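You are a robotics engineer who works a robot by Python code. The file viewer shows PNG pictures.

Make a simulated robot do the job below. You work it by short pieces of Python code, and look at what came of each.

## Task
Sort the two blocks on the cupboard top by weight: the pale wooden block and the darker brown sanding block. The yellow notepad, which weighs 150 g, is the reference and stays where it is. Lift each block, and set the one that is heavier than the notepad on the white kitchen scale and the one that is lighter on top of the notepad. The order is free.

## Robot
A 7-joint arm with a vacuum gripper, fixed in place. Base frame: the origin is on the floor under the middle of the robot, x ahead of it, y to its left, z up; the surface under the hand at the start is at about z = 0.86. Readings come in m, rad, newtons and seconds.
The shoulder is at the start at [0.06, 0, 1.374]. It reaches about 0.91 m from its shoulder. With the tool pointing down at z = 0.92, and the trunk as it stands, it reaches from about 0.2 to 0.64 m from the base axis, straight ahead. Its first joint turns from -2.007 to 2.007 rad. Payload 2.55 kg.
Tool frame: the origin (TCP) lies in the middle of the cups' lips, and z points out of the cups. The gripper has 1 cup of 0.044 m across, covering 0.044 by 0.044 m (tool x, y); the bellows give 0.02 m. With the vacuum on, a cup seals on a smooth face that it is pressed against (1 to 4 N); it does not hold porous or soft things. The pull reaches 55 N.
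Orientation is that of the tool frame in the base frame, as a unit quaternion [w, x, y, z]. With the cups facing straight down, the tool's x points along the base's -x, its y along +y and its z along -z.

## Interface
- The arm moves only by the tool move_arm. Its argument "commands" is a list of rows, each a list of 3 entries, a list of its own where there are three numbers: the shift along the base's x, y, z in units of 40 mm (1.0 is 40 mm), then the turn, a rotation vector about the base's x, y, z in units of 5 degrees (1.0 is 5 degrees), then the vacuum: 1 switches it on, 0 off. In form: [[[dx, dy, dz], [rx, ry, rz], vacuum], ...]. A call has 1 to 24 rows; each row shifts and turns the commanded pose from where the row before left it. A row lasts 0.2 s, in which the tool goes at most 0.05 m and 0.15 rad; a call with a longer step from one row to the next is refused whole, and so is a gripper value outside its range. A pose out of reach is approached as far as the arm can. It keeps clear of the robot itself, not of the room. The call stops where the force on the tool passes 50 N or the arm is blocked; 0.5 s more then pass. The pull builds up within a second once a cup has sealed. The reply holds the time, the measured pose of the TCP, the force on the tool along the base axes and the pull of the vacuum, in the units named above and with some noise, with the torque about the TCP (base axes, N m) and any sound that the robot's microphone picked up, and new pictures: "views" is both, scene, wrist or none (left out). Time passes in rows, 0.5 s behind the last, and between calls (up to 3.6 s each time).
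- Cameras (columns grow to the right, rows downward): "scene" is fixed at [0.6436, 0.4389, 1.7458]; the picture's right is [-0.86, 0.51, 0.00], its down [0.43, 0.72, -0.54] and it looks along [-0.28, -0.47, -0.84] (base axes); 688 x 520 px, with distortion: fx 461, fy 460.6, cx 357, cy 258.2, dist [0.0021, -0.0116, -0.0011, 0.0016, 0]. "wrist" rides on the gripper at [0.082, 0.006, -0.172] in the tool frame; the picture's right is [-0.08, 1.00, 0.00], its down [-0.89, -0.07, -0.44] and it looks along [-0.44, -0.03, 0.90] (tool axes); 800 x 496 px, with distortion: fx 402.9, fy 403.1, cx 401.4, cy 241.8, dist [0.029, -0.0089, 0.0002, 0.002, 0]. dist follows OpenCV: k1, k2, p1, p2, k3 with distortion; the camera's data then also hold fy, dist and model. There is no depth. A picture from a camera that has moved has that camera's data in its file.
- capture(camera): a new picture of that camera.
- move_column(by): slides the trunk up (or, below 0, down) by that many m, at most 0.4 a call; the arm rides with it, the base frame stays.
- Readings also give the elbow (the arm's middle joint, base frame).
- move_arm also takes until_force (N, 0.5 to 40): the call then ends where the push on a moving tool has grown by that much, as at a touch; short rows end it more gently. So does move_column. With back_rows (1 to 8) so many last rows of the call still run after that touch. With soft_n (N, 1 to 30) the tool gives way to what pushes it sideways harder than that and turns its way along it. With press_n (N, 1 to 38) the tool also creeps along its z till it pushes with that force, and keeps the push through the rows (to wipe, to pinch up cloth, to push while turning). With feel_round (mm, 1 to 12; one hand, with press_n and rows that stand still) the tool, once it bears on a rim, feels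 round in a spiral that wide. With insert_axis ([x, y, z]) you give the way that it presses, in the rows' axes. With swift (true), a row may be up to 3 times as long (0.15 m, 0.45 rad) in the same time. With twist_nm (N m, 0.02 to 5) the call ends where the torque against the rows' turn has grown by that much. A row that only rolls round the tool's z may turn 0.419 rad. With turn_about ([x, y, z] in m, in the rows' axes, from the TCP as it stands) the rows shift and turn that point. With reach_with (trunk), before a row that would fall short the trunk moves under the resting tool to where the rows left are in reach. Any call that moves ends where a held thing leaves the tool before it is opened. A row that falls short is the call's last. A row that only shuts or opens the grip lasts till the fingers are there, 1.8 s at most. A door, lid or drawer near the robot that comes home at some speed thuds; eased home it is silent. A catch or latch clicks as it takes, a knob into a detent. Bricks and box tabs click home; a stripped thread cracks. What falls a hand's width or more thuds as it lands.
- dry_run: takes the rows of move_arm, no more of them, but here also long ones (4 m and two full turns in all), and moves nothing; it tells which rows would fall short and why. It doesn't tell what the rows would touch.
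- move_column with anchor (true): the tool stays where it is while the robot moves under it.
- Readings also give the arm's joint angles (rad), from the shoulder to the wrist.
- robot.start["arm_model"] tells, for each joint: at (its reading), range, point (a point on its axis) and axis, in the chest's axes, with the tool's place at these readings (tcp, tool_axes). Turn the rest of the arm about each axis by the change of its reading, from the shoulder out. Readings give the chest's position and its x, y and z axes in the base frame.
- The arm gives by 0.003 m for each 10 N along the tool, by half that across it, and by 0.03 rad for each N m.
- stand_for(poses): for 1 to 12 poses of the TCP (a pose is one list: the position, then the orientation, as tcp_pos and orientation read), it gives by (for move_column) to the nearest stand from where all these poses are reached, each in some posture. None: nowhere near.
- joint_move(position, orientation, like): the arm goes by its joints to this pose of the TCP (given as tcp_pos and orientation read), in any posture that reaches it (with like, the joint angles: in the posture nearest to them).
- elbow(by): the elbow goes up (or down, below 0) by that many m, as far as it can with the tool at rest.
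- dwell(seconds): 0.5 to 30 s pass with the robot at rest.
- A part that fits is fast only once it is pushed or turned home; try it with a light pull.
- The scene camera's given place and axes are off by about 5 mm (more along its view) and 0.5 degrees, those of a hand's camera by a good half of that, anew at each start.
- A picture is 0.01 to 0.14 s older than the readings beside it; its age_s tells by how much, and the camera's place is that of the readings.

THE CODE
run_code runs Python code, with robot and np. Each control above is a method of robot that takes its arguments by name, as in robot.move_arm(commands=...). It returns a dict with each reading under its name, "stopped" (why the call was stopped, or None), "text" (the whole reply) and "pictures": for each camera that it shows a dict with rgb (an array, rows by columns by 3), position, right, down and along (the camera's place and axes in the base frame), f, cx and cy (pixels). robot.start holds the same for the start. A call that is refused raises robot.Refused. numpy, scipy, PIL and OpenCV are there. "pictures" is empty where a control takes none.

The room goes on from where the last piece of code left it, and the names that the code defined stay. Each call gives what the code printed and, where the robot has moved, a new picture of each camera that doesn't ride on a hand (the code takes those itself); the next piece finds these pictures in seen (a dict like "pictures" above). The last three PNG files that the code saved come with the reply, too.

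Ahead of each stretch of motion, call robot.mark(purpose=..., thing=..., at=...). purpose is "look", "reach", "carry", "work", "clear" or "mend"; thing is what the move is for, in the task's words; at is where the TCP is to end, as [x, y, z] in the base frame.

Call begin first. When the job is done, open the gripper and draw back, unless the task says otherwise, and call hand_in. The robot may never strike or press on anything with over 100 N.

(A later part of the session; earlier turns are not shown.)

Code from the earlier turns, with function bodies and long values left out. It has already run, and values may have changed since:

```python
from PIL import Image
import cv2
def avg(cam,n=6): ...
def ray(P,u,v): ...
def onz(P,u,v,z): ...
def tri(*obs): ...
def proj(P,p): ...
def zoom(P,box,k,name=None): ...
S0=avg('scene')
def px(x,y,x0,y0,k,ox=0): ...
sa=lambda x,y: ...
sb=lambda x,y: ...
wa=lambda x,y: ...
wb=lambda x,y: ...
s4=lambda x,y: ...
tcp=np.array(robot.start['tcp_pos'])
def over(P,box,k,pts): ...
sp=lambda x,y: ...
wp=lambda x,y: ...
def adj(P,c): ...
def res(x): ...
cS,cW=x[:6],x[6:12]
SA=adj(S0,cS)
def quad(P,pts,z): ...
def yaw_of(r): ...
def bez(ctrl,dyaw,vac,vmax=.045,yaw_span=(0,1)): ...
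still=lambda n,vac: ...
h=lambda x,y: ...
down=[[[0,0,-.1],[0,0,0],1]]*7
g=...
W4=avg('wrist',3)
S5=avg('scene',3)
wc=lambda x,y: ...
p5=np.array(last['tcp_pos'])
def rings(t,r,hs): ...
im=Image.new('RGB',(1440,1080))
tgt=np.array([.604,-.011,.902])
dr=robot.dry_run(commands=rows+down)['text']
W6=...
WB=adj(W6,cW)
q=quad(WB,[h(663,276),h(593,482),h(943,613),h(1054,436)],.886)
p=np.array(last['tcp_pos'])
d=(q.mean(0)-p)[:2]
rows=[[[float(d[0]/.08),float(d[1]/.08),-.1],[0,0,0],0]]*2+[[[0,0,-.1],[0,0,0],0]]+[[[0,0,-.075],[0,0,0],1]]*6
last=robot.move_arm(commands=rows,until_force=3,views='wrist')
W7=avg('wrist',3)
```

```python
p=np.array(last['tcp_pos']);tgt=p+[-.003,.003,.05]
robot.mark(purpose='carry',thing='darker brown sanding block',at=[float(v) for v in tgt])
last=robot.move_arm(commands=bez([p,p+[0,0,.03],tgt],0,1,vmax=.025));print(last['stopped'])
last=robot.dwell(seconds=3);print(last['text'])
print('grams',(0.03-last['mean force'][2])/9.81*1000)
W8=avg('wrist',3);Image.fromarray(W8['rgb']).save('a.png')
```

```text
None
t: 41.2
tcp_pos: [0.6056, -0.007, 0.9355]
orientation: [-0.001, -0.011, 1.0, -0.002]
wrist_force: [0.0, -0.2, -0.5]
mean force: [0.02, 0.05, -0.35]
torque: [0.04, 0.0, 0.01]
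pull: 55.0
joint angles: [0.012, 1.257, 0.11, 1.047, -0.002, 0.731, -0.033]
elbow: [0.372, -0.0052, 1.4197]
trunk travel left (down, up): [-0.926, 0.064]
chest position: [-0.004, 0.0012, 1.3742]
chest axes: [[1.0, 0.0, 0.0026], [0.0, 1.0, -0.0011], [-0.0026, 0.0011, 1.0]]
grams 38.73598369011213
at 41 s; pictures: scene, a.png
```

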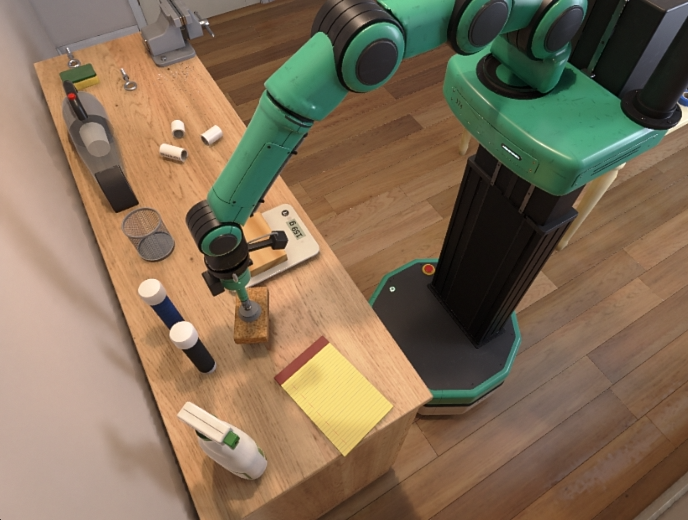

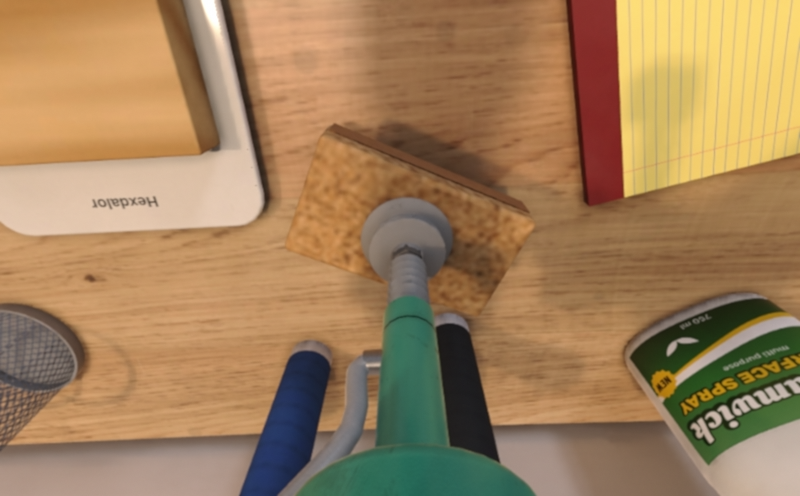

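```python
p=np.array(last['tcp_pos']);tgt=np.array([.535,.192,.912])
rows=bez([p,[.57,.08,.955],[.536,.19,.955],tgt],39,1,vmax=.04)
dn=[[[0,0,-.1],[0,0,0],1]]*2+[[[0,0,-.05],[0,0,0],1]]*9
dr=robot.dry_run(commands=rows+dn)['text'];print(len(rows),dr)
if 'every row' in dr:
    robot.mark(purpose='carry',thing='darker brown sanding block',at=[.535,.192,.895])
    last=robot.move_arm(commands=rows,views='both');print(last['text'])
    Sx=last['pictures']['scene']
    m=cv2.matchTemplate(g(Sx)[400:490,300:420],g(S0)[420:460,320:385],cv2.TM_CCOEFF_NORMED);_,sc,_,loc=cv2.minMaxLoc(m);print(sc,loc)
    if last['stopped'] is None and abs(loc[0]-20)<=1 and abs(loc[1]-20)<=1:
        last=robot.move_arm(commands=dn,until_force=3,views='wrist');print(last['text'])
    Image.fromarray(last['pictures']['wrist']['rgb']).save('a.png')
```

```text
9 every row is in reach
t: 43.5
tcp_pos: [0.5331, 0.1936, 0.9117]
orientation: [0.001, -0.346, 0.938, 0.001]
wrist_force: [-1.2, -1.2, -0.9]
torque: [0.01, 0.03, -0.01]
pull: 55.0
joint angles: [-0.384, 1.187, 0.201, 1.161, 0.003, 0.593, -0.325]
elbow: [0.3424, 0.1146, 1.429]
joints allow a turn about the tool's z of: [3.316, -2.618]
trunk travel left (down, up): [-0.926, 0.064]
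chest position: [-0.0028, 0.0001, 1.3737]
chest axes: [[1.0, 0.0, 0.0023], [0.0, 1.0, -0.0006], [-0.0023, 0.0006, 1.0]]
0.8130348324775696 (20, 21)
t: 45.6
tcp_pos: [0.5328, 0.1933, 0.8976]
orientation: [0.001, -0.345, 0.939, 0.0]
wrist_force: [-0.3, 1.1, -1.0]
torque: [0.01, 0.0, 0.01]
pull: 54.8
joint angles: [-0.384, 1.229, 0.199, 1.127, 0.003, 0.586, -0.323]
elbow: [0.3486, 0.1151, 1.4146]
joints allow a turn about the tool's z of: [3.316, -2.618]
trunk travel left (down, up): [-0.926, 0.064]
chest position: [-0.0027, 0.0001, 1.3737]
chest axes: [[1.0, 0.0, 0.0023], [0.0, 1.0, -0.0006], [-0.0023, 0.0006, 1.0]]
stopped in row 8: the force on the tool changed by as much as was asked; the commanded pose now lies on the row's line, as far along as the tool got
at 46 s; pictures: scene, a.png
```

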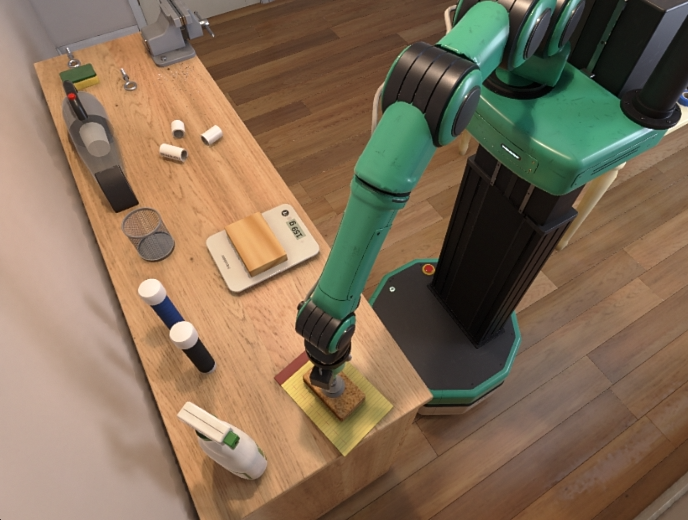

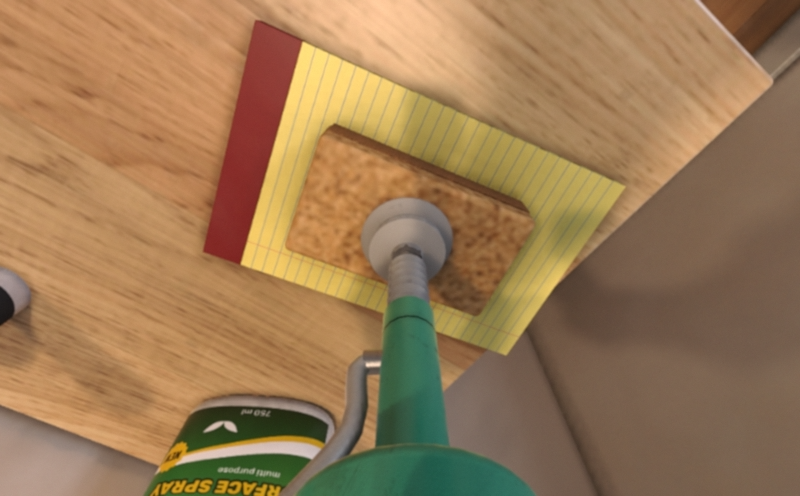

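```python
p=np.array(last['tcp_pos']);tgt=np.array([.44,.16,1.06])
rows=still(3,0)+bez([p,p+[0,0,.1],tgt],0,0,vmax=.04)
robot.mark(purpose='clear',thing='darker brown sanding block',at=[float(v) for v in tgt])
last=robot.move_arm(commands=rows,views='both');print(last['text'])
S9=avg('scene',4)
Image.fromarray(last['pictures']['wrist']['rgb']).save('a.png')
zoom(S9,(170,180,440,470),4,'b.png')
Image.fromarray(np.clip(np.abs(S9['rgb'].astype(int)-S0['rgb'])*3,0,255).astype(np.uint8)).save('c.png')
```

```text
t: 49.1
tcp_pos: [0.4399, 0.1601, 1.0593]
orientation: [0.001, -0.345, 0.939, -0.001]
wrist_force: [-0.6, 1.1, 0.3]
torque: [-0.04, 0.03, 0.01]
pull: 0.1
joint angles: [-0.394, 0.524, 0.314, 1.773, 0.002, 0.531, -0.312]
elbow: [0.2623, 0.0834, 1.5921]
joints allow a turn about the tool's z of: [3.316, -2.618]
trunk travel left (down, up): [-0.926, 0.064]
chest position: [0.002, 0.0023, 1.3744]
chest axes: [[1.0, 0.0, -0.0008], [0.0, 1.0, -0.0017], [0.0008, 0.0017, 1.0]]
at 49 s; pictures: scene, a.png, b.png, c.png
```

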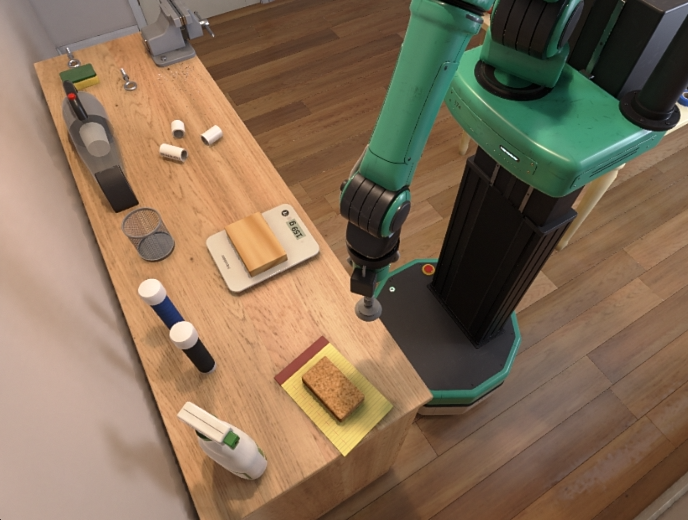

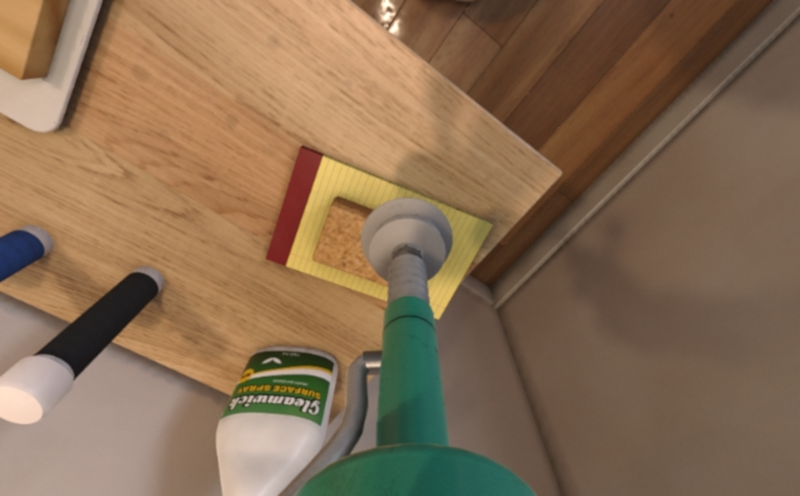

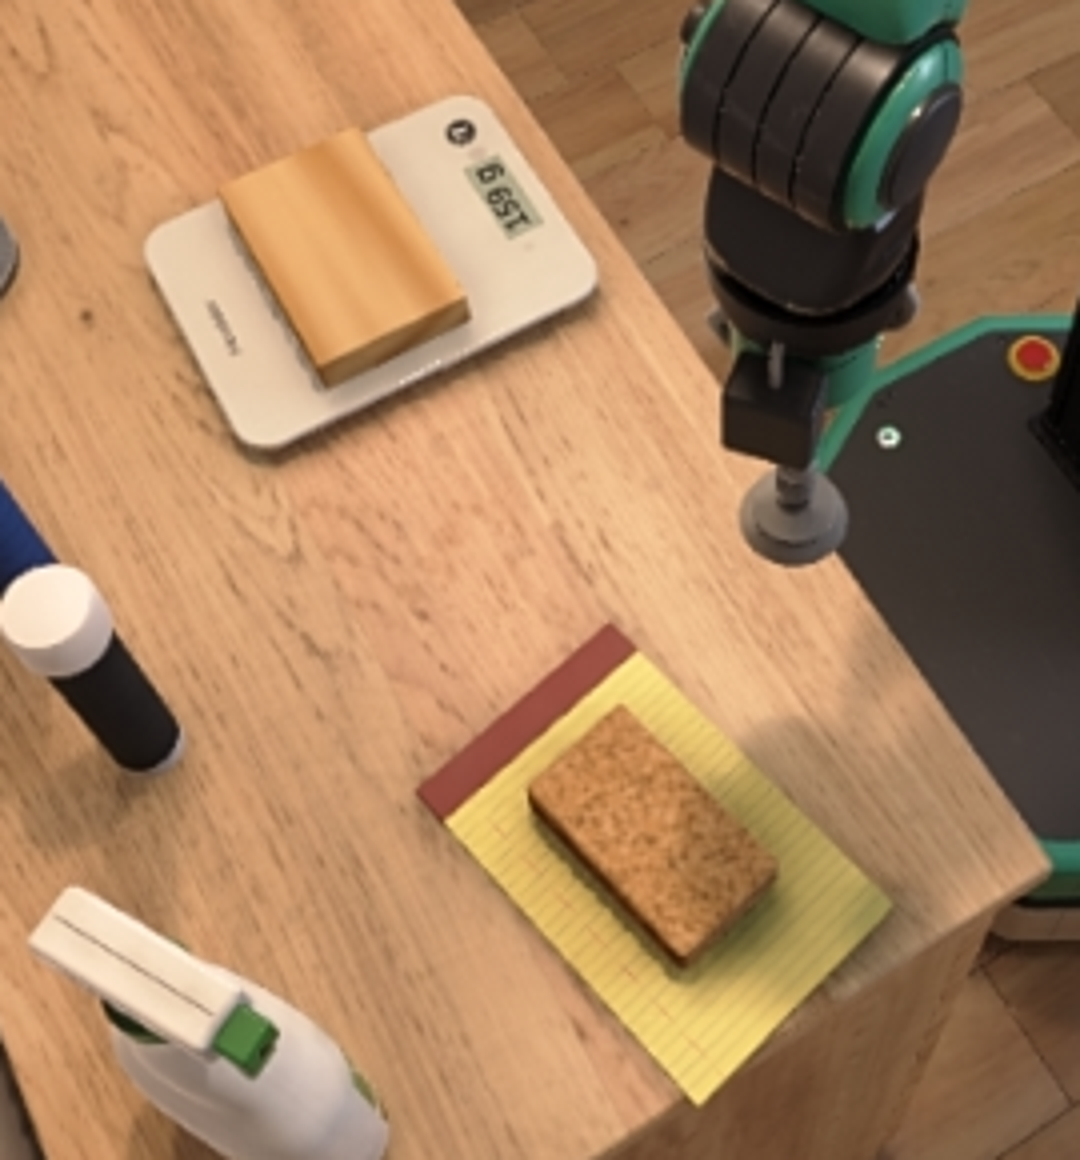

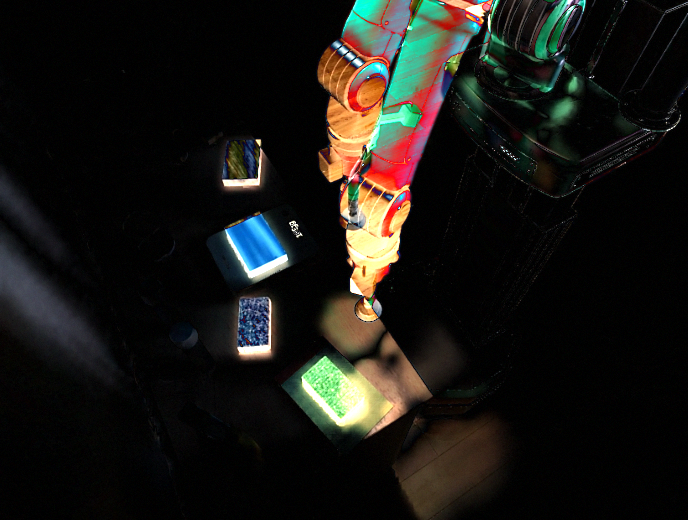

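Request:
hand_in()

```text
Handed in.
```

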